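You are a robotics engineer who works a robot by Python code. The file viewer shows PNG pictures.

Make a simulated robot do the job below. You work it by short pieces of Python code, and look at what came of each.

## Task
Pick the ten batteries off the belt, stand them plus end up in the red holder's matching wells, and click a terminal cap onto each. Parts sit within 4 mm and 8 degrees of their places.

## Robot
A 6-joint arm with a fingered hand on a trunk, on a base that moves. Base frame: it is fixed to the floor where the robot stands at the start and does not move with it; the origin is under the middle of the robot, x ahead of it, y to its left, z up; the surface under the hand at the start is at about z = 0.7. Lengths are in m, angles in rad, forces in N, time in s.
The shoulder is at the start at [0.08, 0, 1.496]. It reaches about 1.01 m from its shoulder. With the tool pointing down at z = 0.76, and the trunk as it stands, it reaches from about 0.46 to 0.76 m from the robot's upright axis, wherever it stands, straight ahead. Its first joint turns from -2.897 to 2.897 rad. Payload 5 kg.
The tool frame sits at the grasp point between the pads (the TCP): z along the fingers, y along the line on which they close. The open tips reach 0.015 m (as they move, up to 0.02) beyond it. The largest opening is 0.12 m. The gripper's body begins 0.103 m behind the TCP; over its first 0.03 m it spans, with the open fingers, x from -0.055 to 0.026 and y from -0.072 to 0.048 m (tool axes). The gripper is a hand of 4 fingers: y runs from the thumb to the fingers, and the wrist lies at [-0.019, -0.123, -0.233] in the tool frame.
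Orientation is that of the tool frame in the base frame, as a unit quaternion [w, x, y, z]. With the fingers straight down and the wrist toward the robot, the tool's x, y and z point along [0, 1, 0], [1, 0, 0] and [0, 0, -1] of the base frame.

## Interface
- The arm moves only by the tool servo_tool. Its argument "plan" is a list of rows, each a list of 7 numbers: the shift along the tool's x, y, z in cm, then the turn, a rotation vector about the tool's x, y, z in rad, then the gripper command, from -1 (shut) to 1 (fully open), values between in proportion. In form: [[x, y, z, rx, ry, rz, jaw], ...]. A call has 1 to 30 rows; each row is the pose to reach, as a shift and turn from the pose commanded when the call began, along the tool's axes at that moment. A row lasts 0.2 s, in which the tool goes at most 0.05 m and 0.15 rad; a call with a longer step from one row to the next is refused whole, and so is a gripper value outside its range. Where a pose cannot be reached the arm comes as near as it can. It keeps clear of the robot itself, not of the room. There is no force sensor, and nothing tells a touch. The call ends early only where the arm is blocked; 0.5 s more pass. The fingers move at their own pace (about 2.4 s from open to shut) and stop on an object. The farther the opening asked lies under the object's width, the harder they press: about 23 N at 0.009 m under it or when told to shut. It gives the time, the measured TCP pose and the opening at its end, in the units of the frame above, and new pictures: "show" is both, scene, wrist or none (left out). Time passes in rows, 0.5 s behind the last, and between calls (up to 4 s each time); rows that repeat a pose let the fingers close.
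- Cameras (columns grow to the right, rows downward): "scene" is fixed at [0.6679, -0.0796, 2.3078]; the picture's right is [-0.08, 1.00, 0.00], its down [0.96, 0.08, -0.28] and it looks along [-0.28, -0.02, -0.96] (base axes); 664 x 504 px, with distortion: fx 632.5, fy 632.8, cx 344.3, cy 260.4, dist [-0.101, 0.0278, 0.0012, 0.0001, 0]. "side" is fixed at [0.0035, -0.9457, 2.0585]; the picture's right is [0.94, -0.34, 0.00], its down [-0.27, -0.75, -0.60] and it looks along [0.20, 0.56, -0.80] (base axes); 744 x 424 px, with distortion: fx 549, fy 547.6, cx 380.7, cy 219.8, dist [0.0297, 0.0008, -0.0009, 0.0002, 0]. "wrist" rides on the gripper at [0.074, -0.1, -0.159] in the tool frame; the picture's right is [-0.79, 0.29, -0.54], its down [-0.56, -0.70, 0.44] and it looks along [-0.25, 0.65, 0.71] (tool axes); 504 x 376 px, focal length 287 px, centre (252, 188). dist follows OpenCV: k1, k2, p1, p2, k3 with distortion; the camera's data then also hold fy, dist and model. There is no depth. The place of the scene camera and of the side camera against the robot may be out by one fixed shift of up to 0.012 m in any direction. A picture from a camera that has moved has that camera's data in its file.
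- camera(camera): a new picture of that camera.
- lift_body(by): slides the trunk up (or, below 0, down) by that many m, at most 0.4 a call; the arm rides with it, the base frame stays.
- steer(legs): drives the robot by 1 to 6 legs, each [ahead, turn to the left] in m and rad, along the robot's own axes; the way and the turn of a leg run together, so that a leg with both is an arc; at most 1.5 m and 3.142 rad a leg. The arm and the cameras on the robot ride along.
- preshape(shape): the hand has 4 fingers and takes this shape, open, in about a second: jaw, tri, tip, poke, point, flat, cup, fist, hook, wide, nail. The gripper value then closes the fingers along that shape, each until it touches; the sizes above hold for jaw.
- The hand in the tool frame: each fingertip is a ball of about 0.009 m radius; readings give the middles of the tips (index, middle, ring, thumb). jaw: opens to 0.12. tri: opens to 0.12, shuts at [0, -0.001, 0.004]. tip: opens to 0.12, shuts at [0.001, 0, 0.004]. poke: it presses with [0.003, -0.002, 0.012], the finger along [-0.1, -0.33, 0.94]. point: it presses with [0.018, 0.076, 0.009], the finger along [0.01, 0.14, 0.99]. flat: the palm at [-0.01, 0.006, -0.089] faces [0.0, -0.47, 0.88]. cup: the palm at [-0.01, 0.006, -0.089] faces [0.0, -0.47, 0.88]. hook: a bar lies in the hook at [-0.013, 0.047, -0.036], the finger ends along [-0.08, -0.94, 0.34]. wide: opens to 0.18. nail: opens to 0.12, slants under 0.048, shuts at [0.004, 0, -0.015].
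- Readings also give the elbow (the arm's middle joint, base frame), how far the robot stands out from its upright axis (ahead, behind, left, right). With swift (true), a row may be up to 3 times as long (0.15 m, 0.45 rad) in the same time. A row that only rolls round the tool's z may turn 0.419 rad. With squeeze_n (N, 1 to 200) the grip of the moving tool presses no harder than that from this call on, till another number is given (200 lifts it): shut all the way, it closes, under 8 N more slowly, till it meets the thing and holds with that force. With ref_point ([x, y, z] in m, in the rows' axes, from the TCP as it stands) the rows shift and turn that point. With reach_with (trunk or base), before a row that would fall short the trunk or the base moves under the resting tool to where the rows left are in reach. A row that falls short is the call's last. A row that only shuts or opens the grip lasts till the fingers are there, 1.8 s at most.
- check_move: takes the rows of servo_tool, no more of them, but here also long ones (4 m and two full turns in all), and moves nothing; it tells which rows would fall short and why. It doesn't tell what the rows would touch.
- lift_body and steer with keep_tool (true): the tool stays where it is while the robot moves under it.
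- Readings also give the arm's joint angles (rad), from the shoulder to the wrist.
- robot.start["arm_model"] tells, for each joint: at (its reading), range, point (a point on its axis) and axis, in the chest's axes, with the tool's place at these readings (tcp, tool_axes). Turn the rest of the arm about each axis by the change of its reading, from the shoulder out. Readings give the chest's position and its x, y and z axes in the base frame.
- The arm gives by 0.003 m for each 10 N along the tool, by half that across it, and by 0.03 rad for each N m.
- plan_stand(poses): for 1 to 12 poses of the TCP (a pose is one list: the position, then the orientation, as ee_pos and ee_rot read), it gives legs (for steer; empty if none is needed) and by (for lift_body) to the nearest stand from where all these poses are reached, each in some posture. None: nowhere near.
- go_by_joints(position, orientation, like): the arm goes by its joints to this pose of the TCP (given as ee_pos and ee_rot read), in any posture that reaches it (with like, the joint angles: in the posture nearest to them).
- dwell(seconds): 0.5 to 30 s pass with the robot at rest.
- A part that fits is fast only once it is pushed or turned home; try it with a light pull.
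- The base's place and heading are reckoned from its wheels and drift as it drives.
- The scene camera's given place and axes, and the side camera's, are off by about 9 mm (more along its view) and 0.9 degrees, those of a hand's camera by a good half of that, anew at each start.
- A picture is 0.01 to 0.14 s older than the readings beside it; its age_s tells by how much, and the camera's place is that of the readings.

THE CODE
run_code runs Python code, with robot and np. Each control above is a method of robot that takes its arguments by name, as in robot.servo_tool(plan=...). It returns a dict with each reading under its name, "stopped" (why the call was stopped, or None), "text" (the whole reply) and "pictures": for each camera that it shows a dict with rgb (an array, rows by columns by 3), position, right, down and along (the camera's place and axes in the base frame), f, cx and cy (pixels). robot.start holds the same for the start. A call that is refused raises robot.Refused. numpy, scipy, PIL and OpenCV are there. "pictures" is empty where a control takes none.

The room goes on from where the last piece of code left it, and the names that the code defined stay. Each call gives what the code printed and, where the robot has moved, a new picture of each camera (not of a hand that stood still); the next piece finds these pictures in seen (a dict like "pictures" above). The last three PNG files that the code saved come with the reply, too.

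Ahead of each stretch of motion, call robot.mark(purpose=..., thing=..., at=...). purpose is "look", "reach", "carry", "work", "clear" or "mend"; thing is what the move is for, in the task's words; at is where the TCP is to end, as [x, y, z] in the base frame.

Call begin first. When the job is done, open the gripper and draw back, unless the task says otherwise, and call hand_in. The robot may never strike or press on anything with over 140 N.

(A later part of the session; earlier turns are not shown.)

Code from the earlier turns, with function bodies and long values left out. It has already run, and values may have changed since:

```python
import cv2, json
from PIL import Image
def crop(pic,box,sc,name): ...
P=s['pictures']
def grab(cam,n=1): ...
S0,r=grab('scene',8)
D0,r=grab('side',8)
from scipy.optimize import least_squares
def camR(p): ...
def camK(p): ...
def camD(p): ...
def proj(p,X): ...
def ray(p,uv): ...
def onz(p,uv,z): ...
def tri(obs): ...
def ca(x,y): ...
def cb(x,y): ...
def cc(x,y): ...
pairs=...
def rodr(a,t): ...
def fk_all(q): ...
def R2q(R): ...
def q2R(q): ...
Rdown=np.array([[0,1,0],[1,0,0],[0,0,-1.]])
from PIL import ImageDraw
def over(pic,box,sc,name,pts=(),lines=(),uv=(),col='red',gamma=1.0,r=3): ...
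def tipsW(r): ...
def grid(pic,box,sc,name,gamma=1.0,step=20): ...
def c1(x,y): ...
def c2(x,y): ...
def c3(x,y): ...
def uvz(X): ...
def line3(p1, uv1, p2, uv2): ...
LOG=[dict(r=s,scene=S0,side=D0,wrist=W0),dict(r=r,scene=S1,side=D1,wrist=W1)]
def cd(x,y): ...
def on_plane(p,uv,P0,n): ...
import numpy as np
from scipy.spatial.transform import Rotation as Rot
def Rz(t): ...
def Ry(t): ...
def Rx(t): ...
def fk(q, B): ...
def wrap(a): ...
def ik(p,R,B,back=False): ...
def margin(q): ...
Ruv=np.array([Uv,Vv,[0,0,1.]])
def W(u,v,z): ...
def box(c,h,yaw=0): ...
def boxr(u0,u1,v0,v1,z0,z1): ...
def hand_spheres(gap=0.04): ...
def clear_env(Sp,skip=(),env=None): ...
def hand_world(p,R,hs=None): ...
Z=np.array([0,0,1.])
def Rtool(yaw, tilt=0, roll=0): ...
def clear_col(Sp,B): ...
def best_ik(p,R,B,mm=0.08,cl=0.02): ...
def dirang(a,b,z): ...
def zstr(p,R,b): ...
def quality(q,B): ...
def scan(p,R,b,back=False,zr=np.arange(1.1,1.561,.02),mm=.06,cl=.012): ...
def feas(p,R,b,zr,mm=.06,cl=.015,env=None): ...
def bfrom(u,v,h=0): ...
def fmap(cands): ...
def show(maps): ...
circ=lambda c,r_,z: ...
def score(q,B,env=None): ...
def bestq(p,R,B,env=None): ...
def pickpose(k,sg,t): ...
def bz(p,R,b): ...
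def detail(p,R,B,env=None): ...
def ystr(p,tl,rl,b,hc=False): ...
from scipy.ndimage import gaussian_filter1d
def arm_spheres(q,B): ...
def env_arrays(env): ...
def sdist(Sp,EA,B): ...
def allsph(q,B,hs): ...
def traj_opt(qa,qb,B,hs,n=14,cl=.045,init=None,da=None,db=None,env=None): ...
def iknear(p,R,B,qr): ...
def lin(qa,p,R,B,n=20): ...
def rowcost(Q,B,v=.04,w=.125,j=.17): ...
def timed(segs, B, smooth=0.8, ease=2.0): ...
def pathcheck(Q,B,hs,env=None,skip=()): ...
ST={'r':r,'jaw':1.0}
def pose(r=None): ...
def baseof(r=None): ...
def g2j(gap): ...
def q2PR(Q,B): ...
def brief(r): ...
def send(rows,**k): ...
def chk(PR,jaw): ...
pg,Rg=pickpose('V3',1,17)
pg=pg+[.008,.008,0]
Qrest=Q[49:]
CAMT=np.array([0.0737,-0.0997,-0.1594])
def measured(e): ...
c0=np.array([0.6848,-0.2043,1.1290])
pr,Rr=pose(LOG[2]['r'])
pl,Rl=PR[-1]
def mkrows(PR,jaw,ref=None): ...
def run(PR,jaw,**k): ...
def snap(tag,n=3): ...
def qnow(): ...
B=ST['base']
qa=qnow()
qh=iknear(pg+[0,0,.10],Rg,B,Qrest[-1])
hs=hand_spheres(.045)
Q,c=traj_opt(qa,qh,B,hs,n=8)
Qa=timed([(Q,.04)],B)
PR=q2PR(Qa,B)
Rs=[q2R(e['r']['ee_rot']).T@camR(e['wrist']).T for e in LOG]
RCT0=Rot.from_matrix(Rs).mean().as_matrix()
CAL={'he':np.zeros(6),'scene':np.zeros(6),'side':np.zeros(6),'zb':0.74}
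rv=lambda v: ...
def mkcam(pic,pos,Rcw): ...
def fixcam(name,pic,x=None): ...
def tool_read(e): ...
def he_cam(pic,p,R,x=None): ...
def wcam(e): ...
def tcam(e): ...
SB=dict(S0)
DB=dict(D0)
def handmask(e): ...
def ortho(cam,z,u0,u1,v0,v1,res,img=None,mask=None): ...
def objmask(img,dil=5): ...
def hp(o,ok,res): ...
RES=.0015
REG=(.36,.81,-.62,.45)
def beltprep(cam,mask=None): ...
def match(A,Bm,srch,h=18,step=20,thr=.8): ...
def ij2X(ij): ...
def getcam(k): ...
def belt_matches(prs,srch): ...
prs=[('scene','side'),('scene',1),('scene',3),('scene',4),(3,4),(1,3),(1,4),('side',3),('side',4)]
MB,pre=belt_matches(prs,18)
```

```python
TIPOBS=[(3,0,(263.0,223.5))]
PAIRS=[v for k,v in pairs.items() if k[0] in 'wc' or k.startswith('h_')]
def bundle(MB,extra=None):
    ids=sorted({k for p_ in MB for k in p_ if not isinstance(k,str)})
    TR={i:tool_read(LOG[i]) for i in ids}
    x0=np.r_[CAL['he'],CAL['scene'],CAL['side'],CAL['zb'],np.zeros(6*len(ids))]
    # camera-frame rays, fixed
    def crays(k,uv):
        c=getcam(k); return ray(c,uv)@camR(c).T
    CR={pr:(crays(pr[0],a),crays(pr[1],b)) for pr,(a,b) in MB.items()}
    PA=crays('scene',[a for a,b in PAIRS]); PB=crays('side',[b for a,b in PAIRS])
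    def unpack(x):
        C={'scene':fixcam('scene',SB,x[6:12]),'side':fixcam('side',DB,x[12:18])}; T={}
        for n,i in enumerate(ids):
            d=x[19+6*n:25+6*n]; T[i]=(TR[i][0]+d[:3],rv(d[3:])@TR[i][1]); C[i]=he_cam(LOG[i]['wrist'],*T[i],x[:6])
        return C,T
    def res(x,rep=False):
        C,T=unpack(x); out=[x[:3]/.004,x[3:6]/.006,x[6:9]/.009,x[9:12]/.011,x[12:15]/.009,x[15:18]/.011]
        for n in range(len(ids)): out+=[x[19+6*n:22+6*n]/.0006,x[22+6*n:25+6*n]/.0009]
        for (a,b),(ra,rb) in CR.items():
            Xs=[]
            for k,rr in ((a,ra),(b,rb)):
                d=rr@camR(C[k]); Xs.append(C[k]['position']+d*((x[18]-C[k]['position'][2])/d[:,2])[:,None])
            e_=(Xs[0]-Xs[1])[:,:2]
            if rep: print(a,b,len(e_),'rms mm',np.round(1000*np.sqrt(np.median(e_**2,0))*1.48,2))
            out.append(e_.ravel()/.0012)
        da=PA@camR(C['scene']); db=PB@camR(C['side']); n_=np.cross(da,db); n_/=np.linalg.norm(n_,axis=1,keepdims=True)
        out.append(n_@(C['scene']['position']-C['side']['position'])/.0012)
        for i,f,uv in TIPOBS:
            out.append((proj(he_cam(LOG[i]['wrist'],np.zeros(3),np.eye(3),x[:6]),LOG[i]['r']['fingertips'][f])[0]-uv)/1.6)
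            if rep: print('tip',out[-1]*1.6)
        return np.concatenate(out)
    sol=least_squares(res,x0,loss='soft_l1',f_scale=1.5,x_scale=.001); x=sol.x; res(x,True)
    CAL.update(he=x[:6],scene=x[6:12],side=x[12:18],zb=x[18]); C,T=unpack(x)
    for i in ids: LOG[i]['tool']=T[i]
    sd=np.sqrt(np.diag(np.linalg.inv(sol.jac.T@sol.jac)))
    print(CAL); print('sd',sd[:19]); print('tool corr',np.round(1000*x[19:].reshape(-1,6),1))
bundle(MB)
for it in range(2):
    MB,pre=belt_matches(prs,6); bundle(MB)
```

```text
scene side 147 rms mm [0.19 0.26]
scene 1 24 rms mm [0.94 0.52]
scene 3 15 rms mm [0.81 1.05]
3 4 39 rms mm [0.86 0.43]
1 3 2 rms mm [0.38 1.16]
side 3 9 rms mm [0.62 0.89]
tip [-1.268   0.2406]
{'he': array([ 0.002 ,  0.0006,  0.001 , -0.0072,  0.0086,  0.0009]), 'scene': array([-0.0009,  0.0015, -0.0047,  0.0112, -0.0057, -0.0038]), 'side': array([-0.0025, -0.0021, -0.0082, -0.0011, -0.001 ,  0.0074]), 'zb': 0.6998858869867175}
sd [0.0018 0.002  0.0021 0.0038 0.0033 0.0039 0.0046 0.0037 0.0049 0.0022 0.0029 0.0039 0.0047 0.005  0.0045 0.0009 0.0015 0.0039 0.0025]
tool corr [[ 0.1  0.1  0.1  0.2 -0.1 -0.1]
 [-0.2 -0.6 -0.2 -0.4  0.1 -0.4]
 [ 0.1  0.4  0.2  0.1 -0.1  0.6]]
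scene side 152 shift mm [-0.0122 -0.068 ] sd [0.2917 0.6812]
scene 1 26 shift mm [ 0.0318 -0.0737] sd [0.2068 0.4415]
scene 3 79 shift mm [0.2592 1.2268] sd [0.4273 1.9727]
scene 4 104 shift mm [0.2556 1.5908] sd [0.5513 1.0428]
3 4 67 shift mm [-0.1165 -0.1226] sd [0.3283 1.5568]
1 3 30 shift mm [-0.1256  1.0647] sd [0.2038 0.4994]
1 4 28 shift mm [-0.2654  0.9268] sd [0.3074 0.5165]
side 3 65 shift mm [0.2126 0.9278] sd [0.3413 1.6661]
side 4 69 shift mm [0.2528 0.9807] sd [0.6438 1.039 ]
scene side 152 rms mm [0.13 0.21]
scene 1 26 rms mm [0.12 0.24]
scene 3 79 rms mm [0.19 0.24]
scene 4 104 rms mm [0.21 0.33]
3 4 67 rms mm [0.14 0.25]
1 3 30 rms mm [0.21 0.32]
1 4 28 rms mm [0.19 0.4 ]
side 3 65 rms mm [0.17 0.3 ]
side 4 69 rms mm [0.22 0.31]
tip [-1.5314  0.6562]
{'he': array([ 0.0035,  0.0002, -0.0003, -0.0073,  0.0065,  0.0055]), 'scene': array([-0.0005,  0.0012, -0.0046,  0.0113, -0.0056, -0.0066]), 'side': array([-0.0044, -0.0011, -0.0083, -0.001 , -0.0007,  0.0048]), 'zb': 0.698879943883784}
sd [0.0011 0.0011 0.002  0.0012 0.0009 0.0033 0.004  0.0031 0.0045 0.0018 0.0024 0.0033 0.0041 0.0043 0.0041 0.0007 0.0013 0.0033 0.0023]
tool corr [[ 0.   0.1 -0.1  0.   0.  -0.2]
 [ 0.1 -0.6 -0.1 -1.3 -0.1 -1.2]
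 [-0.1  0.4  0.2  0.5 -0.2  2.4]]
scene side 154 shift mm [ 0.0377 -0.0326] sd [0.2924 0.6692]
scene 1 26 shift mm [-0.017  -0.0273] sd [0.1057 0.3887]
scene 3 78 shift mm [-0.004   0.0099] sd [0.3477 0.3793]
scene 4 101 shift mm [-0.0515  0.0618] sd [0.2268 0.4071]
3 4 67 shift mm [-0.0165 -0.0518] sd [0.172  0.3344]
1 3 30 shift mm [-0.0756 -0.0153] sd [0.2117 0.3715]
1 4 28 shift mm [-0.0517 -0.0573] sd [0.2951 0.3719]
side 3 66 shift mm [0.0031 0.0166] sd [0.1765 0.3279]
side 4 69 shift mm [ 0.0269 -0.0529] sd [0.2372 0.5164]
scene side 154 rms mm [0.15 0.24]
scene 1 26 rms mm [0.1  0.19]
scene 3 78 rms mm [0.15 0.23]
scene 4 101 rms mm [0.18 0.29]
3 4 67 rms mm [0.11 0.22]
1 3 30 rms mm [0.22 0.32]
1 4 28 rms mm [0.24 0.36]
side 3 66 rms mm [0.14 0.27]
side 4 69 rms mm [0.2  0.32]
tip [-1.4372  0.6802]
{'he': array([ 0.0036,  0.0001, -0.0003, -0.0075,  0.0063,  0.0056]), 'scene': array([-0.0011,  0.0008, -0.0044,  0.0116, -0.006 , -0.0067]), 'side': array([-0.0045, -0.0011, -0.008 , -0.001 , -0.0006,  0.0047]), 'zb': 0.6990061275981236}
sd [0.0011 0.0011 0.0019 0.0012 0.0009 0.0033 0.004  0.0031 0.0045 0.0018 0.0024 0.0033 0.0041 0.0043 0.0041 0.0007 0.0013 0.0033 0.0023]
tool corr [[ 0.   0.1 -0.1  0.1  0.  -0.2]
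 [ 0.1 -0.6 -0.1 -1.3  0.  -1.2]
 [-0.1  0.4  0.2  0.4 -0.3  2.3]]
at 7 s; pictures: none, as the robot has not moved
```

```python
from scipy.ndimage import map_coordinates
SC=fixcam('scene',SB); DC=fixcam('side',DB)
MP={k:tri([(SC,a),(DC,b)])[0] for k,(a,b) in pairs.items()}
d=MP['w_A3']-MP['w_r1']; print('holder angle',np.degrees(np.arctan2(d[0],d[1])))
for k in MP: print(k,MP[k],uvz(MP[k]))
def edge_find(img,w,n,L,w_t=1.0,col=None):
    ss=np.arange(-L-1,L+1.01,.25); t=np.c_[-n[:,1],n[:,0]]; acc=0
    for o in (-w_t,0,w_t):
        Pp=w[:,None,:]+ss[None,:,None]*n[:,None,:]+o*t[:,None,:]
        acc=acc+np.stack([map_coordinates(img[...,c],[Pp[...,1],Pp[...,0]],order=1,mode='nearest') for c in range(3)],-1)
    pr=gaussian_filter1d(acc/3,1.6,axis=1); g=np.gradient(pr,.25,axis=1)
    m=np.linalg.norm(g,axis=2) if col is None else np.maximum(0,np.einsum('ijk,ik->ij',g,col))
    mw=m*np.exp(-.5*(ss/(L*1.2))**2); mw[:,:4]=0; mw[:,-4:]=0
    k=mw.argmax(1); k=np.clip(k,4,len(ss)-5); ar=np.arange(len(w))
    # centroid of the peak
    idx=k[:,None]+np.arange(-4,5)[None]; mm=m[ar[:,None],idx]; pk=m[ar,k]; ww=np.maximum(0,mm-.5*pk[:,None])
    off=(ww*ss[idx]).sum(1)/(ww.sum(1)+1e-9)
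    ok=(m[ar,k]>=m[ar,k-1])&(m[ar,k]>=m[ar,k+1]-.02*pk)|(np.abs(off)<L*.6)
    return off,pk*ok
def efit(model,x0,views,sig,Ls=(3,2,1.5,1.2),thr=8,prior=None,px=.3,verbose=True,xp=None):
    # model(x,view,state)->(P,T): points and tangents; state fixes visibility per round
    x=np.array(x0,float); xp=np.array(x0 if xp is None else xp,float); sig=np.array(sig,float); fr=sig>0
    for L in Ls:
        obs=[]
        for vw in views:
            cam=vw['cam']; out=model(x,vw); Pp,T,vis=out[:3]; col=out[3] if len(out)>3 else None
            w=proj(cam,Pp); t=proj(cam,Pp+T*1e-4)-w; t/=np.linalg.norm(t,axis=1,keepdims=True)+1e-12; n=np.c_[t[:,1],-t[:,0]]
            H_,W_=cam['rgb'].shape[:2]; vis=vis&(w[:,0]>3)&(w[:,0]<W_-4)&(w[:,1]>3)&(w[:,1]<H_-4)&((Pp-cam['position'])@cam['along']>.02)
            if vw.get('mask') is not None:
                wi=np.clip(np.round(w).astype(int),0,[W_-1,H_-1]); vis=vis&(vw['mask'][wi[:,1],wi[:,0]]==0)
            ii=np.where(vis)[0]
            if len(ii)==0: obs.append((ii,np.zeros((0,2)),np.zeros((0,2)),np.zeros(0))); continue
            off,pk=edge_find(cam['rgb'].astype(np.float32),w[ii],n[ii],L*vw.get('Lk',1),col=None if col is None else col[ii]); k=pk>thr
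            obs.append((ii[k],(w[ii]+off[:,None]*n[ii])[k],n[ii][k],np.minimum(1,pk[k]/(3*thr))*vw.get('w',1)))
        def res(y,sep=False):
            xx=x.copy(); xx[fr]=y; o=[]
            for vw,(ii,m,n,wt) in zip(views,obs):
                if len(ii)==0: o.append(np.zeros(0)); continue
                e_=((proj(vw['camf'](xx) if 'camf' in vw else vw['cam'],model(xx,vw)[0][ii])-m)*n).sum(1); o.append(e_ if sep else e_*wt/px)
            if sep: return o
            pr_=np.r_[((xx-xp)[fr]/sig[fr]),prior(xx) if prior else []]
            e_=np.concatenate(o); e_=np.sign(e_)*np.sqrt(2.25*np.log1p(e_**2/2.25))
            return np.r_[e_,pr_]
        sol=least_squares(res,x[fr],x_scale=sig[fr]); x[fr]=sol.x
        for vw in views:
            if 'camf' in vw: vw['cam']=vw['camf'](x)
    sd=np.zeros(len(x)); sd[fr]=np.sqrt(np.diag(np.linalg.inv(sol.jac.T@sol.jac)))
    if verbose: print('  fit',[(len(o),round(float(1.48*np.median(np.abs(o))),2) if len(o) else 0) for o in res(sol.x,True)])
    for vw,o in zip(views,obs): vw['obs']=o
    efit.sd=sd; return x
def seg(a,b,n,m=.08):
    a=np.array(a,float);b=np.array(b,float); t=np.linspace(m,1-m,n)[:,None]; return a*(1-t)+b*t,np.tile((b-a)/np.linalg.norm(b-a),(n,1))
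def circ3(c,r_,n):
    t=np.arange(n)*2*np.pi/n; return np.array(c)+r_*np.c_[np.cos(t),np.sin(t),0*t],np.c_[-np.sin(t),np.cos(t),0*t]
def rect3(c,a,b,na,nb,m=.15):
    c=np.array(c,float); K=[c+[-a,-b,0],c+[a,-b,0],c+[a,b,0],c+[-a,b,0]]
    L=[seg(K[i],K[(i+1)%4],(na,nb)[i%2],m) for i in range(4)]; return np.vstack([l[0] for l in L]),np.vstack([l[1] for l in L])
WIDX={'r1':(-1,-2),'r2':(1,-2),'r3':(-1,-1),'c1':(1,-1),'c2':(-1,0),'c3':(1,0),'a1':(-1,1),'a2':(1,1),'a3':(-1,2),'a4':(1,2)}
# x: cx,cy,ztop,yaw, pu,pv, rC,rA, ra,rb, Ha,Hb
def holder_model(x,vw):
    L=[rect3([0,0,0],x[10],x[11],24,50,.04)]; use=[np.ones(len(L[0][0]),bool)]
    for k,(i,j) in WIDX.items():
        c=[i*x[4]/2,j*x[5],0]
        L.append(rect3(c,x[8],x[9],5,7,.2) if k[0]=='r' else circ3(c,x[6] if k[0]=='c' else x[7],24 if k[0]=='c' else 18)); use.append(np.full(len(L[-1][0]),k not in vw.get('skip',())))
    R=Rz(x[3]); return np.vstack([l[0] for l in L])@R.T+x[:3],np.vstack([l[1] for l in L])@R.T,np.concatenate(use)
def showfit(model,x,vw,sc,name=None,pad=12,gamma=.8,box=None):
    Pp,_,vis=model(x,vw)[:3]; cam=vw['cam']; w=proj(cam,Pp[vis]); H_,W_=cam['rgb'].shape[:2]
    bx=box or (int(max(0,w[:,0].min()-pad)),int(max(0,w[:,1].min()-pad)),int(min(W_,w[:,0].max()+pad)),int(min(H_,w[:,1].max()+pad)))
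    im=over(cam,bx,sc,None,gamma=gamma); d=ImageDraw.Draw(im)
    for p_ in w: X_,Y_=(p_[0]+.5-bx[0])*sc,(p_[1]+.5-bx[1])*sc; d.ellipse([X_-1.2,Y_-1.2,X_+1.2,Y_+1.2],fill='cyan')
    if 'obs' in vw:
        for p_ in vw['obs'][1]: X_,Y_=(p_[0]+.5-bx[0])*sc,(p_[1]+.5-bx[1])*sc; d.rectangle([X_-.5,Y_-.5,X_+.5,Y_+.5],fill='yellow')
    if name: im.save(name)
    return im
def hcat(ims,name):
    o=Image.new('RGB',(sum(i.width for i in ims),max(i.height for i in ims))); x=0
    for i in ims: o.paste(i,(x,0)); x+=i.width
    o.save(name)
c=(MP['w_C2']+MP['w_C3'])/2
mk=np.zeros((424,744),np.uint8); cv2.fillPoly(mk,[np.array([(316,100),(360,100),(360,145),(350,143)])],1)
VH=[dict(cam=fixcam('scene',S0)),dict(cam=fixcam('side',D0),mask=mk)]
XH=efit(holder_model,np.r_[c,-np.arctan2(d[0],d[1]),.054,.0515,.014,.010,.010,.015,.06,.134],VH,[.005]*3+[.02]+[.003]*8)
print(XH,np.degrees(XH[3]),efit.sd)
hcat([showfit(holder_model,XH,v,7) for v in VH],'a.png')
```

```text
holder angle 7.817772438036466
w_r1 [0.1889 0.057  0.9297] [0.1792 0.0826 0.9297]
w_r2 [0.2419 0.0495 0.9288] [0.2327 0.0825 0.9288]
w_r3 [0.1957 0.108  0.9299] [0.1789 0.134  0.9299]
w_C1 [0.2491 0.1007 0.9295] [0.2328 0.1342 0.9295]
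w_C2 [0.2025 0.1598 0.9292] [0.1784 0.1863 0.9292]
w_C3 [0.2561 0.1516 0.9312] [0.2327 0.1855 0.9312]
w_A1 [0.2097 0.2109 0.9301] [0.1786 0.2378 0.9301]
w_A2 [0.2634 0.2028 0.9303] [0.2328 0.2373 0.9303]
w_A3 [0.217  0.2619 0.9299] [0.1787 0.2894 0.9299]
h_c1 [0.1527 0.0301 0.9304] [0.147  0.0509 0.9304]
h_c2 [0.271  0.0136 0.9309] [0.2666 0.0509 0.9309]
h_c3 [0.19   0.2958 0.9319] [0.1473 0.3192 0.9319]
cw1 [ 0.1354 -0.3466  0.9167] [ 0.182  -0.3246  0.9167]
cw2 [ 0.185  -0.3532  0.9163] [ 0.232  -0.3242  0.9163]
cg1 [ 0.141  -0.306   0.9167] [ 0.1819 -0.2836  0.9167]
cg2 [ 0.1903 -0.3124  0.9159] [ 0.2316 -0.2831  0.9159]
cy1 [ 0.1464 -0.2653  0.9162] [ 0.1816 -0.2426  0.9162]
cy2 [ 0.196  -0.2723  0.9158] [ 0.2317 -0.2426  0.9158]
cw3 [ 0.1523 -0.2249  0.9164] [ 0.1819 -0.2017  0.9164]
cw4 [ 0.2016 -0.2321  0.916 ] [ 0.2317 -0.202   0.916 ]
cy3 [ 0.1575 -0.1845  0.9158] [ 0.1815 -0.161   0.9158]
A1 [ 0.4309 -0.5656  0.7118] [ 0.5049 -0.5006  0.7118]
A2 [ 0.49   -0.5741  0.7113] [ 0.5646 -0.5009  0.7113]
C1 [ 0.4133 -0.3837  0.7458] [ 0.4623 -0.323   0.7458]
C2 [ 0.3422 -0.3051  0.7487] [ 0.3811 -0.2549  0.7487]
C3 [ 0.3463 -0.1497  0.7429] [ 0.3636 -0.1004  0.7429]
V1 [ 0.5889 -0.0727  0.717 ] [0.5933 0.0094 0.717 ]
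V2 [0.5604 0.0118 0.715 ] [0.5534 0.0891 0.715 ]
V3 [0.5281 0.1249 0.7162] [0.5058 0.1967 0.7162]
A4p [0.5335 0.1805 0.7143] [0.5035 0.2525 0.7143]
A3m [ 0.5604 -0.211   0.7141] [ 0.5842 -0.1316  0.7141]
  fit [(364, 0.1), (313, 0.13)]
[ 0.2298  0.1558  0.9293 -0.1362  0.0537  0.0519  0.0134  0.0093  0.0094  0.0139  0.0597  0.1346] -7.802090861792544 [0.     0.0001 0.0001 0.0005 0.0001 0.     0.0001 0.0001 0.0001 0.0001 0.0001 0.0001]
at 7 s; pictures: a.png
```

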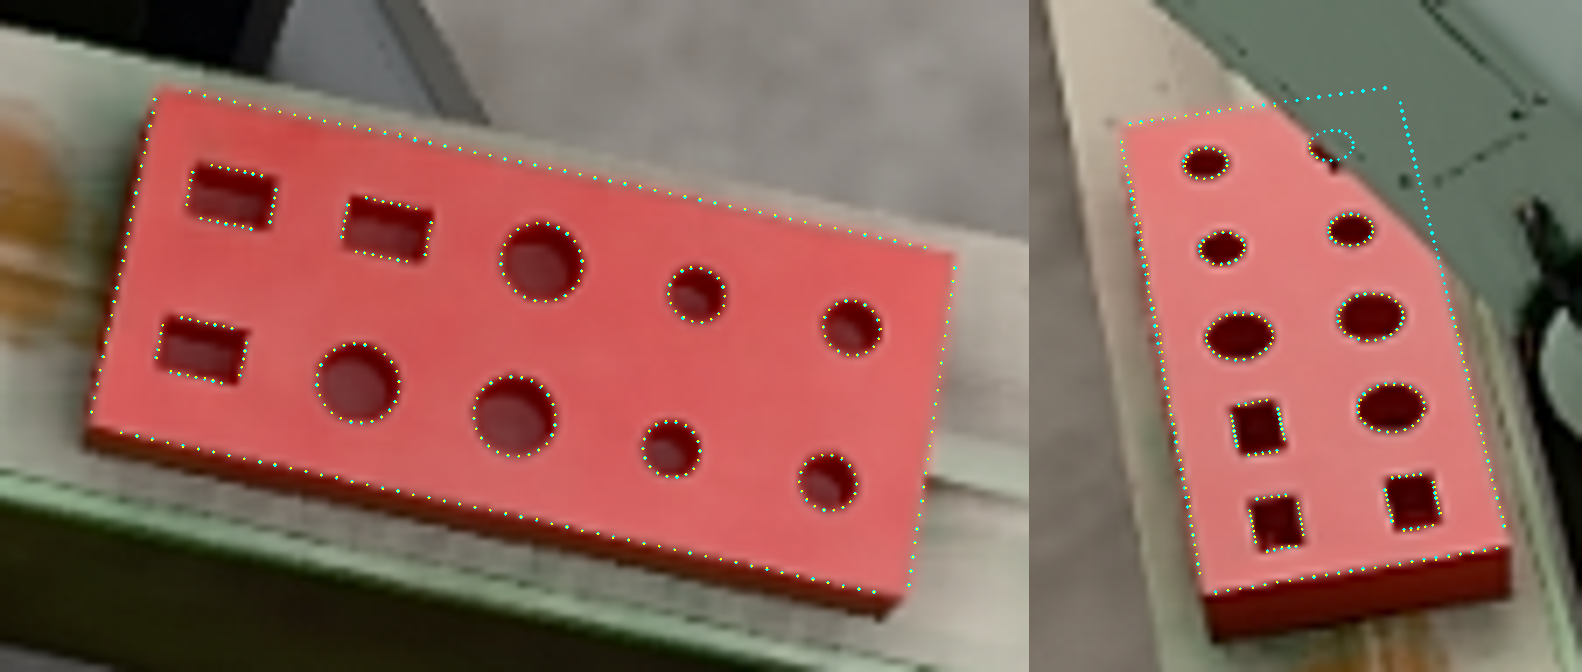

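```python
ang=-XH[3]; Uv=np.array([np.cos(ang),-np.sin(ang),0]); Vv=np.array([np.sin(ang),np.cos(ang),0]); Ruv=np.array([Uv,Vv,[0,0,1.]])
for k,(a,b) in {'cab':(c1(187,94),c2(360,303)),'box1':(c1(508,205),c2(280,218)),'box2':(c1(560,60),c2(106,248)),'gantry':(c1(198,538),c2(638,558)),'tray1':(c1(820,642),c2(408,273)),'tray2':(c1(778,806),c2(553,247)),'col':((343,81),(224,196))}.items():
    X,e=tri([(SC,a),(DC,b)]); print(k,X,uvz(X))
print('ledge in',uvz(onz(SC,[c1(190,712),c1(900,864),c3(1400,603)],.9)),'out',uvz(onz(SC,[c1(540,557),c1(900,632),c3(1400,332)],.9)),'skirt',uvz(onz(SC,[c1(183,850),c1(900,1004),c3(1400,762)],.70)))
for nm,uv,z in [('tub',[(740,798),(872,703),(968,785),(820,897)],.75),('lemon',[(525,590),(700,600),(700,690),(520,690)],.735),('tomato',[(868,510),(965,495),(995,630),(890,650)],.74),('juice',[(467,345),(532,348),(520,450),(448,445)],.735)]:
    print(nm,uvz(onz(DC,[cc(*w) for w in uv],z)).round(3).tolist())
print('milk',uvz(onz(SC,[(482,353),(518,346),(540,425),(503,433)],.75)).round(3).tolist())
E4=LOG[4]; W4=wcam(E4)
a=over(W4,(170,290,250,360),9,None,gamma=.8); b_=over(W4,(170,145,235,255),7,None,gamma=.8)
hcat([a,b_],'a.png')
over(W4,(120,20,350,150),6,'b.png',gamma=.8)
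over(E4['scene'],(380,320,500,420),9,'c.png',gamma=.7)
```

```text
cab [ 0.0286 -0.6237  1.3942] [ 0.113  -0.6141  1.3942]
box1 [ 0.0058 -0.4988  1.2745] [ 0.0735 -0.4934  1.2745]
box2 [-0.0894 -0.486   1.276 ] [-0.0226 -0.4936  1.276 ]
gantry [ 0.1499 -0.7051  1.1284] [ 0.2442 -0.6782  1.1284]
tray1 [ 0.0965 -0.3718  0.9053] [ 0.146  -0.3552  0.9053]
tray2 [ 0.2161 -0.3865  0.9011] [ 0.2665 -0.3536  0.9011]
col [-0.0645 -0.1249  1.1267] [-0.047  -0.1325  1.1267]
ledge in [[ 0.2863 -0.7718  0.9   ]
 [ 0.2875 -0.2633  0.9   ]
 [ 0.2887  0.6644  0.9   ]] out [[ 0.1243 -0.5661  0.9   ]
 [ 0.1262 -0.3052  0.9   ]
 [ 0.1258  0.651   0.9   ]] skirt [[ 0.3406 -0.85    0.7   ]
 [ 0.3385 -0.2755  0.7   ]
 [ 0.3385  0.7667  0.7   ]]
tub [[0.519, -0.3, 0.75], [0.63, -0.248, 0.75], [0.671, -0.321, 0.75], [0.547, -0.379, 0.75]]
lemon [[0.424, -0.099, 0.735], [0.545, -0.133, 0.735], [0.522, -0.205, 0.735], [0.4, -0.179, 0.735]]
tomato [[0.688, -0.085, 0.74], [0.762, -0.087, 0.74], [0.739, -0.203, 0.74], [0.661, -0.204, 0.74]]
juice [[0.437, 0.135, 0.735], [0.486, 0.122, 0.735], [0.452, 0.026, 0.735], [0.4, 0.042, 0.735]]
milk [[0.394, 0.318, 0.75], [0.358, 0.404, 0.75], [0.537, 0.486, 0.75], [0.574, 0.399, 0.75]]
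at 7 s; pictures: a.png, b.png, c.png
```

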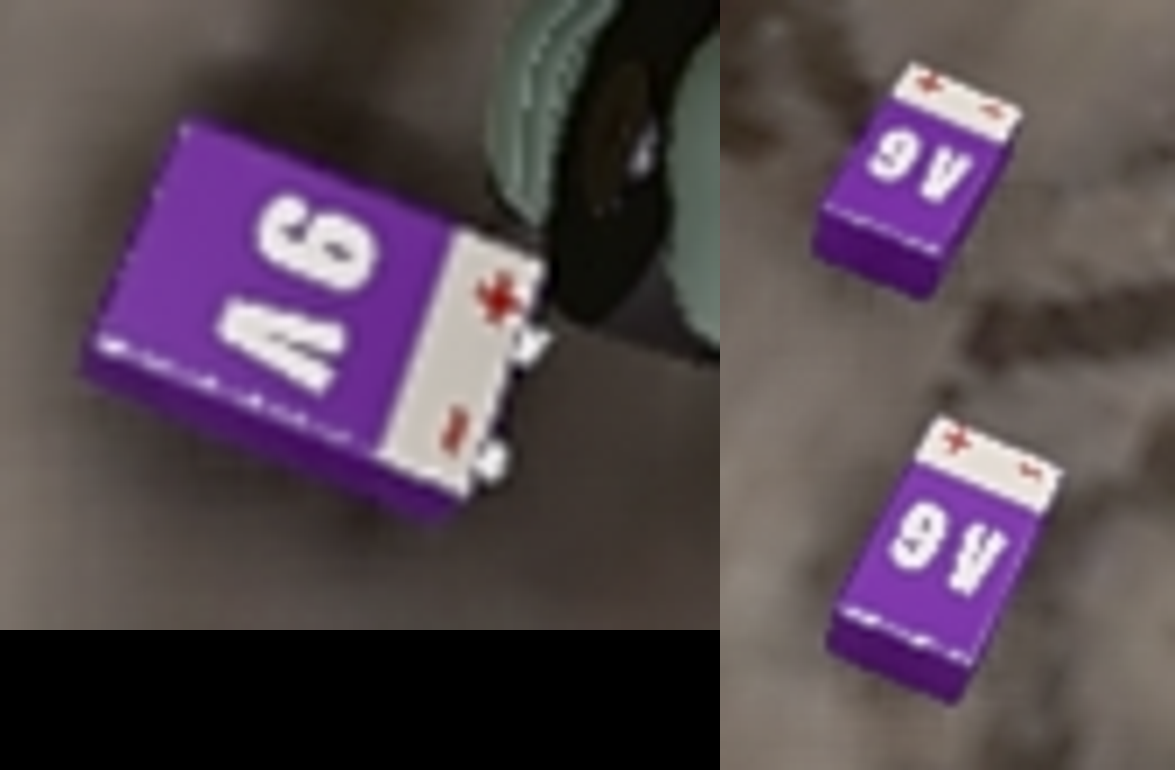

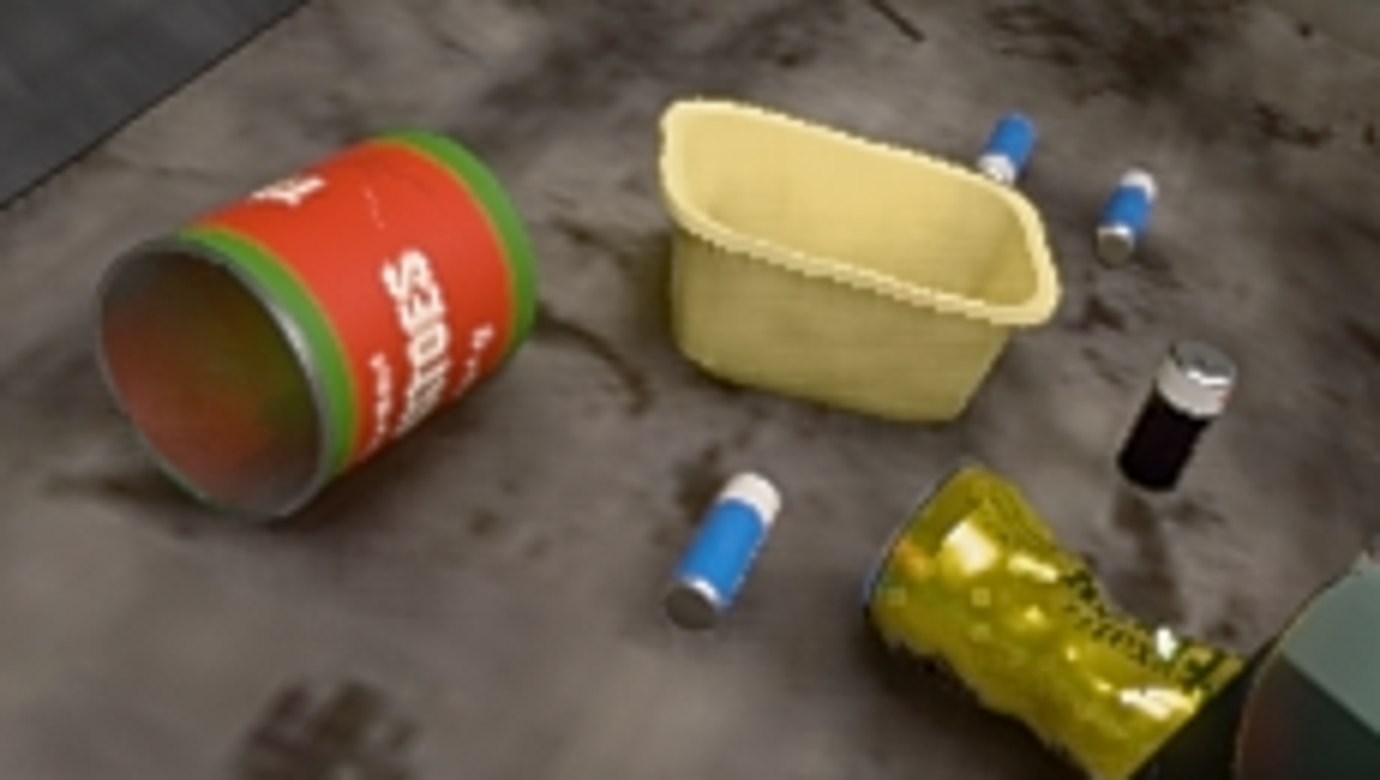

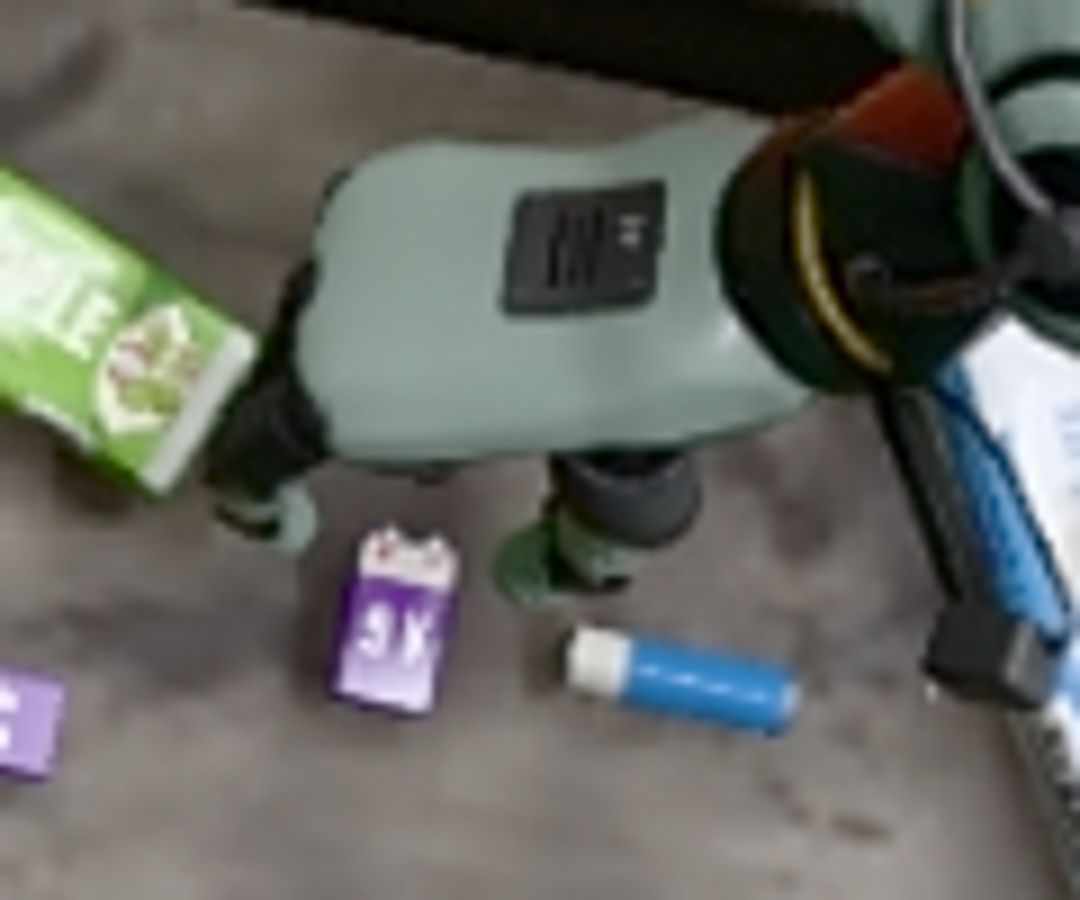

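```python
def box_edges(c,R,h,campos,rr=.001,n=(6,8,12),inner=False):
    Pp=[];T=[];V=[]; cl=R.T@(campos-c)
    for ax in range(3):
        a,b=[(1,2),(2,0),(0,1)][ax]
        for sa in (-1,1):
            for sb in (-1,1):
                p0=np.zeros(3); p0[a]=sa*(h[a]-rr); p0[b]=sb*(h[b]-rr); d=np.eye(3)[ax]
                va=sa*cl[a]>h[a]; vb=sb*cl[b]>h[b]
                nn=np.cross(d,cl-p0); nn/=np.linalg.norm(nn); out=np.zeros(3); out[a]=sa; out[b]=sb
                nn=nn*np.sign(nn@out) if va!=vb else out/np.sqrt(2)
                p_,t_=seg(p0+rr*nn-d*h[ax],p0+rr*nn+d*h[ax],n[ax],.12)
                Pp.append(p_);T.append(t_);V.append(np.full(n[ax],(va!=vb) or (inner and va and vb)))
    return np.vstack(Pp),np.vstack(T),np.concatenate(V),cl
def v9_geom(c,R,h,band,campos):
    Pp,T,V,cl=box_edges(c,R,h,campos)
    V=V&~((Pp[:,2]>h[2]-.0015)&(np.abs(np.abs(Pp[:,1])-.0064)<.004))
    for sx in (-1,1):
        p_,t_=seg([sx*h[0],-h[1],h[2]-band],[sx*h[0],h[1],h[2]-band],8,.15); Pp=np.r_[Pp,p_];T=np.r_[T,t_];V=np.r_[V,np.full(8,sx*cl[0]>h[0]+.02)]
    return Pp@R.T+c,T@R.T,V
def Rlying(a):
    z=Ruv.T@np.array([np.cos(a),np.sin(a),0]); return np.c_[Z,np.cross(z,Z),z]
def v9_all(x,vw):
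    o=[v9_geom(np.r_[x[3*i:3*i+2],CAL['zb']+x[9]+x[13]],Rlying(x[3*i+2]),x[9:12],x[12],vw['cam']['position']) for i in range(3)]
    return np.vstack([a[0] for a in o]),np.vstack([a[1] for a in o]),np.concatenate([a[2] for a in o])
def hmask_tight(e=None):
    m=np.zeros((376,504),np.uint8)
    cv2.fillPoly(m,[np.array([(504,148),(440,130),(385,109),(340,109),(322,133),(280,183),(249,220),(256,238),(285,240),(278,280),(222,283),(220,310),(232,329),(280,342),(300,376),(504,376)])],1); return m
VV=[dict(cam=W4,mask=hmask_tight()),dict(cam=wcam(LOG[3])),dict(cam=fixcam('scene',S0),w=.5),dict(cam=fixcam('side',D0),w=.5)]
x0=np.r_[MP['V1'][:2],np.radians(-88),MP['V2'][:2],np.radians(-89),MP['V3'][:2],np.radians(-177),.00875,.01325,.0225,.0105,0]
XV=efit(v9_all,x0,VV,[.004,.004,.05]*3+[.001,.001,.002,.002,.001],Ls=(4,3,2,1.5,1.2))
print(XV,efit.sd)
hcat([showfit(v9_all,XV,VV[0],5),showfit(v9_all,XV,VV[1],6),showfit(v9_all,XV,VV[3],7)],'a.png')
def cw(x,y): return (120+x/6-.5,20+y/6-.5)
S3=fixcam('scene',LOG[3]['scene'])
def cs(x,y): return (120+x/4-.5,270+y/4-.5)
for nm,o in {'tub a':[(W4,cw(1035,318)),(S3,cs(425,317)),(DC,cc(745,795))],'tub b':[(W4,cw(680,205)),(S3,cs(450,528)),(DC,cc(880,705))],'tub c':[(W4,cw(675,105)),(S3,cs(330,550)),(DC,cc(965,795))],'lemon end':[(W4,cw(905,540)),(S3,cs(618,383))],'lemon top':[(W4,cw(970,465)),(S3,cs(594,352))]}.items():
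    X,e=tri(o); print(nm,uvz(X),e)
```

```text
fit [(135, 0.2), (82, 0.18), (127, 0.4), (136, 0.43)]
[ 0.5913 -0.073  -1.5757  0.5606  0.0119 -1.5762  0.5279  0.1242 -3.1271  0.0088  0.0114  0.0224  0.011  -0.0001] [0.0001 0.0001 0.0056 0.0001 0.0001 0.0054 0.0001 0.0001 0.0061 0.0001 0.0001 0.0001 0.0002 0.0003]
tub a [ 0.5218 -0.2999  0.7506] [0.0029 0.0038 0.0016]
tub b [ 0.6383 -0.253   0.7563] [0.0048 0.0008 0.0054]
tub c [ 0.6676 -0.3253  0.751 ] [0.0027 0.0033 0.0032]
lemon end [ 0.5322 -0.1786  0.7277] [0.0023 0.0023]
lemon top [ 0.521  -0.1946  0.7505] [0.0042 0.0042]
at 7 s; pictures: a.png
```

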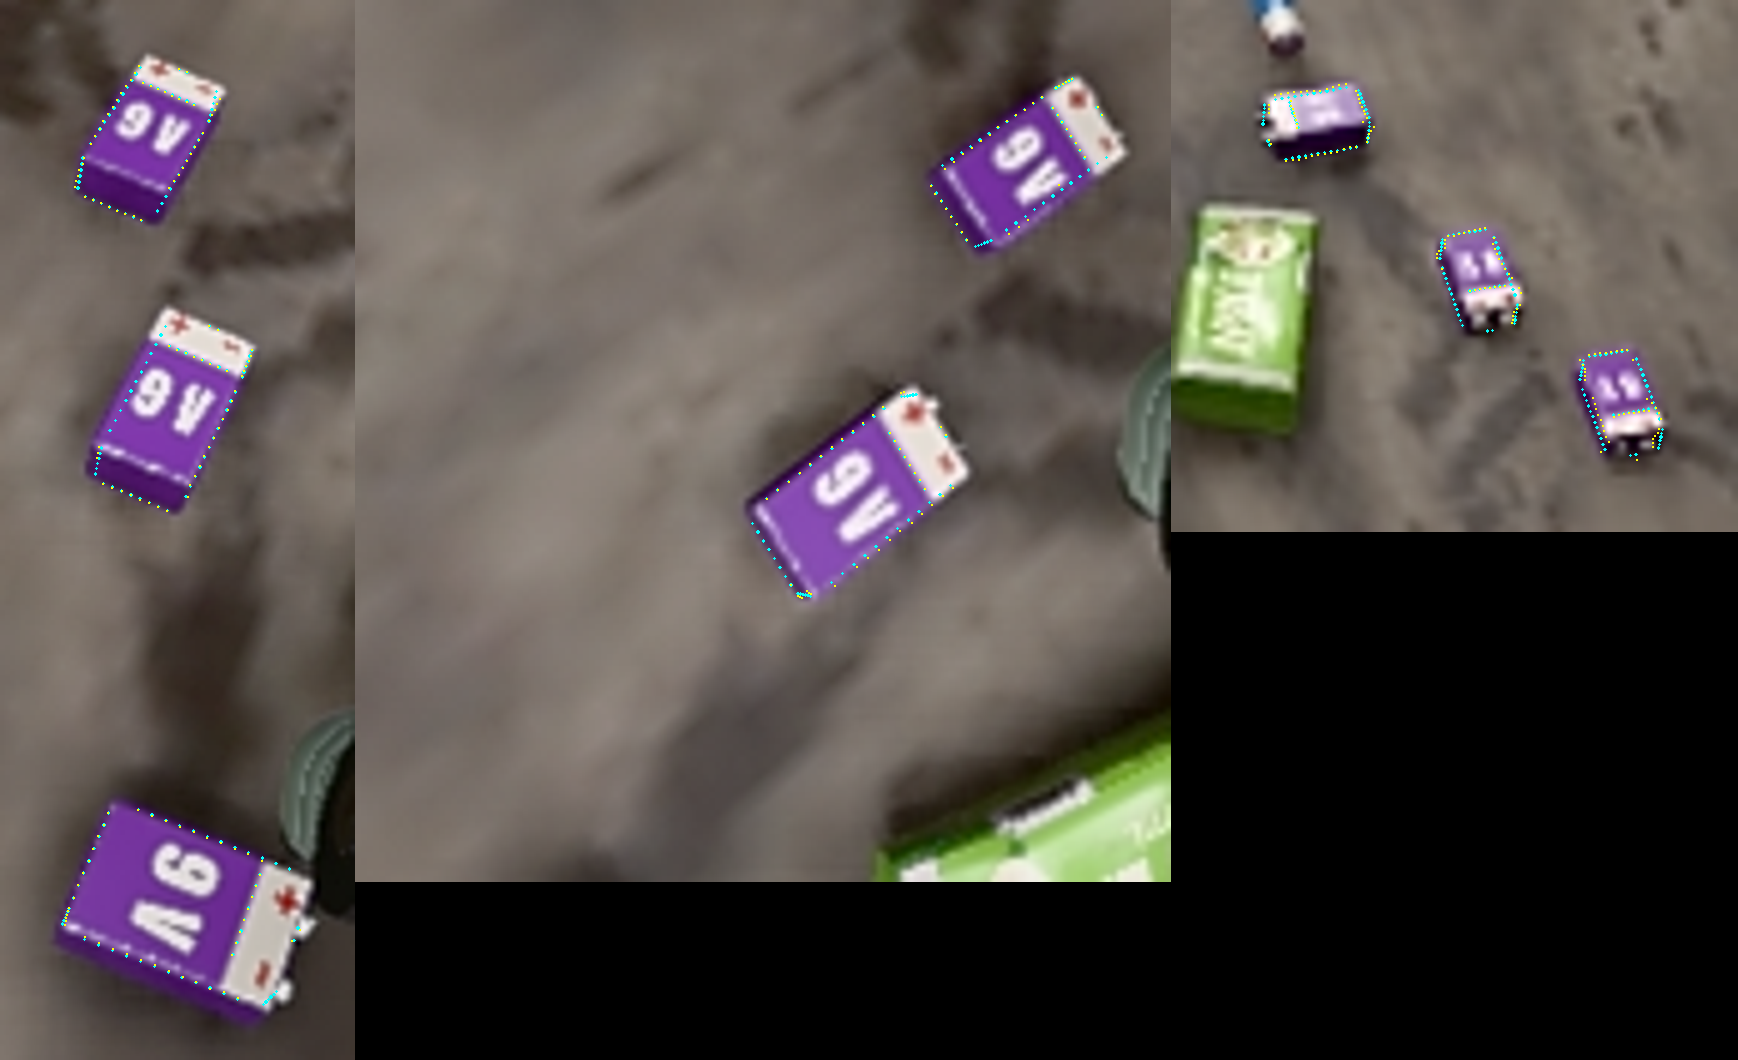

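```python
def efit(model,x0,views,sig,Ls=(3,2,1.5,1.2),thr=6,prior=None,px=.3,verbose=True,xp=None):
    # model(x,view)->(P,T,vis[,O,col]); the value along col falls going toward O
    x=np.array(x0,float); xp=np.array(x0 if xp is None else xp,float); sig=np.array(sig,float); fr=sig>0
    for vw in views:
        if 'camf' in vw: vw['cam']=vw['camf'](x)
    for L in Ls:
        obs=[]
        for vw in views:
            cam=vw['cam']; out=model(x,vw); Pp,T,vis=out[:3]; col=None
            w=proj(cam,Pp); t=proj(cam,Pp+T*1e-4)-w; tn=np.linalg.norm(t,axis=1,keepdims=True); t/=tn+1e-12; n=np.c_[t[:,1],-t[:,0]]
            dep=(Pp-cam['position'])@cam['along']; vis=vis&(tn[:,0]*dep/cam['f']>2.0e-5)
            if len(out)>3: col=-out[4]*np.sign(((proj(cam,Pp+out[3]*1e-4)-w)*n).sum(1))[:,None]
            H_,W_=cam['rgb'].shape[:2]; vis=vis&(w[:,0]>3)&(w[:,0]<W_-4)&(w[:,1]>3)&(w[:,1]<H_-4)&(dep>.02)
            if vw.get('mask') is not None:
                wi=np.clip(np.round(w).astype(int),0,[W_-1,H_-1]); vis=vis&(vw['mask'][wi[:,1],wi[:,0]]==0)
            ii=np.where(vis)[0]
            if len(ii)==0: obs.append((ii,np.zeros((0,2)),np.zeros((0,2)),np.zeros(0))); continue
            off,pk=edge_find(cam['rgb'].astype(np.float32),w[ii],n[ii],L*vw.get('Lk',1),col=None if col is None else col[ii]); k=pk>thr
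            obs.append((ii[k],(w[ii]+off[:,None]*n[ii])[k],n[ii][k],np.minimum(1,pk[k]/(3*thr))*vw.get('w',1)))
        sc2=max(1.5,L*.35/px)**2 if L>1.6 else 2.25
        def res(y,sep=False):
            xx=x.copy(); xx[fr]=y; o=[]
            for vw,(ii,m,n,wt) in zip(views,obs):
                if len(ii)==0: o.append(np.zeros(0)); continue
                e_=((proj(vw['camf'](xx) if 'camf' in vw else vw['cam'],model(xx,vw)[0][ii])-m)*n).sum(1); o.append(e_ if sep else e_*wt/px)
            if sep: return o
            pr_=np.r_[((xx-xp)[fr]/sig[fr]),prior(xx) if prior else []]
            e_=np.concatenate(o); e_=np.sign(e_)*np.sqrt(sc2*np.log1p(e_**2/sc2))
            return np.r_[e_,pr_]
        sol=least_squares(res,x[fr],x_scale=sig[fr]); x[fr]=sol.x
        for vw in views:
            if 'camf' in vw: vw['cam']=vw['camf'](x)
    sd=np.zeros(len(x)); sd[fr]=np.sqrt(np.diag(np.linalg.inv(sol.jac.T@sol.jac)))
    if verbose: print('  fit',[(len(o),round(float(1.48*np.median(np.abs(o))),2) if len(o) else 0) for o in res(sol.x,True)])
    for vw,o in zip(views,obs): vw['obs']=o
    efit.sd=sd; return x
PURP=np.array([0,-1,1.])/2**.5; WHITE=np.ones(3)/3**.5; BLUE=np.array([-1,0,1.])/2**.5; RED=np.array([1,-.5,-.5])/1.5**.5
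def box_edges(c,R,h,campos,rr=.001,n=(6,8,14)):
    Pp=[];T=[];V=[];O=[];F=[]; cl=R.T@(campos-c)
    for ax in range(3):
        a,b=[(1,2),(2,0),(0,1)][ax]
        for sa in (-1,1):
            for sb in (-1,1):
                p0=np.zeros(3); p0[a]=sa*(h[a]-rr); p0[b]=sb*(h[b]-rr); d=np.eye(3)[ax]
                va=sa*cl[a]>h[a]; vb=sb*cl[b]>h[b]
                nn=np.cross(d,cl-p0); nn/=np.linalg.norm(nn); out=np.zeros(3); out[a]=sa; out[b]=sb
                nn=nn*np.sign(nn@out)
                p_,t_=seg(p0+rr*nn-d*h[ax],p0+rr*nn+d*h[ax],n[ax],.12 if ax<2 else .07)
                Pp.append(p_);T.append(t_);V.append(np.full(n[ax],va!=vb)); O.append(np.tile(nn,(n[ax],1))); F.append(np.full(n[ax],a if va else b))
    return np.vstack(Pp),np.vstack(T),np.concatenate(V),np.vstack(O),np.concatenate(F),cl
def v9_geom(c,R,h,band,campos):
    Pp,T,V,O,F,cl=box_edges(c,R,h,campos)
    top=Pp[:,2]>h[2]-.0015
    V=V&~(top&(np.abs(np.abs(Pp[:,1])-.0064)<.004))&~(top&(F==2))
    col=np.where(((F==0)&(Pp[:,2]>h[2]-band))[:,None],WHITE,PURP)
    for sx in (-1,1):
        p_,t_=seg([sx*h[0],-h[1],h[2]-band],[sx*h[0],h[1],h[2]-band],8,.15); Pp=np.r_[Pp,p_];T=np.r_[T,t_];V=np.r_[V,np.full(8,sx*cl[0]>h[0]+.02)]
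        O=np.r_[O,np.tile(Z,(8,1))]; col=np.r_[col,np.tile(PURP,(8,1))]
    return Pp@R.T+c,T@R.T,V,O@R.T,col
def catm(o): return tuple(np.concatenate([a[i] for a in o]) for i in range(len(o[0])))
def v9_all(x,vw):
    return catm([v9_geom(np.r_[x[3*i:3*i+2],CAL['zb']+x[9]+x[13]],Rlying(x[3*i+2]),x[9:12],x[12],vw['cam']['position']) for i in range(3)])
x0=XV.copy(); x0[9:]=[.00875,.01325,.0225,.0105,0]
for v in VV[2:]: v['Lk']=.6
XV=efit(v9_all,x0,VV,[.004,.004,.05]*3+[.001,.001,.002,.002,.001],Ls=(4,3,2,1.5,1.2))
print(XV,efit.sd)
hcat([showfit(v9_all,XV,VV[0],5),showfit(v9_all,XV,VV[1],6),showfit(v9_all,XV,VV[3],7)],'a.png')
```

```text
fit [(163, 0.22), (100, 0.2), (109, 0.17), (135, 0.14)]
[ 0.5905 -0.0729 -1.5621  0.5615  0.0117 -1.5769  0.5285  0.126  -3.1482  0.0085  0.013   0.0225  0.0112  0.0004] [0.0001 0.0001 0.0046 0.0001 0.0001 0.0044 0.0001 0.0001 0.0048 0.0001 0.     0.0001 0.0001 0.0002]
at 7 s; pictures: a.png
```

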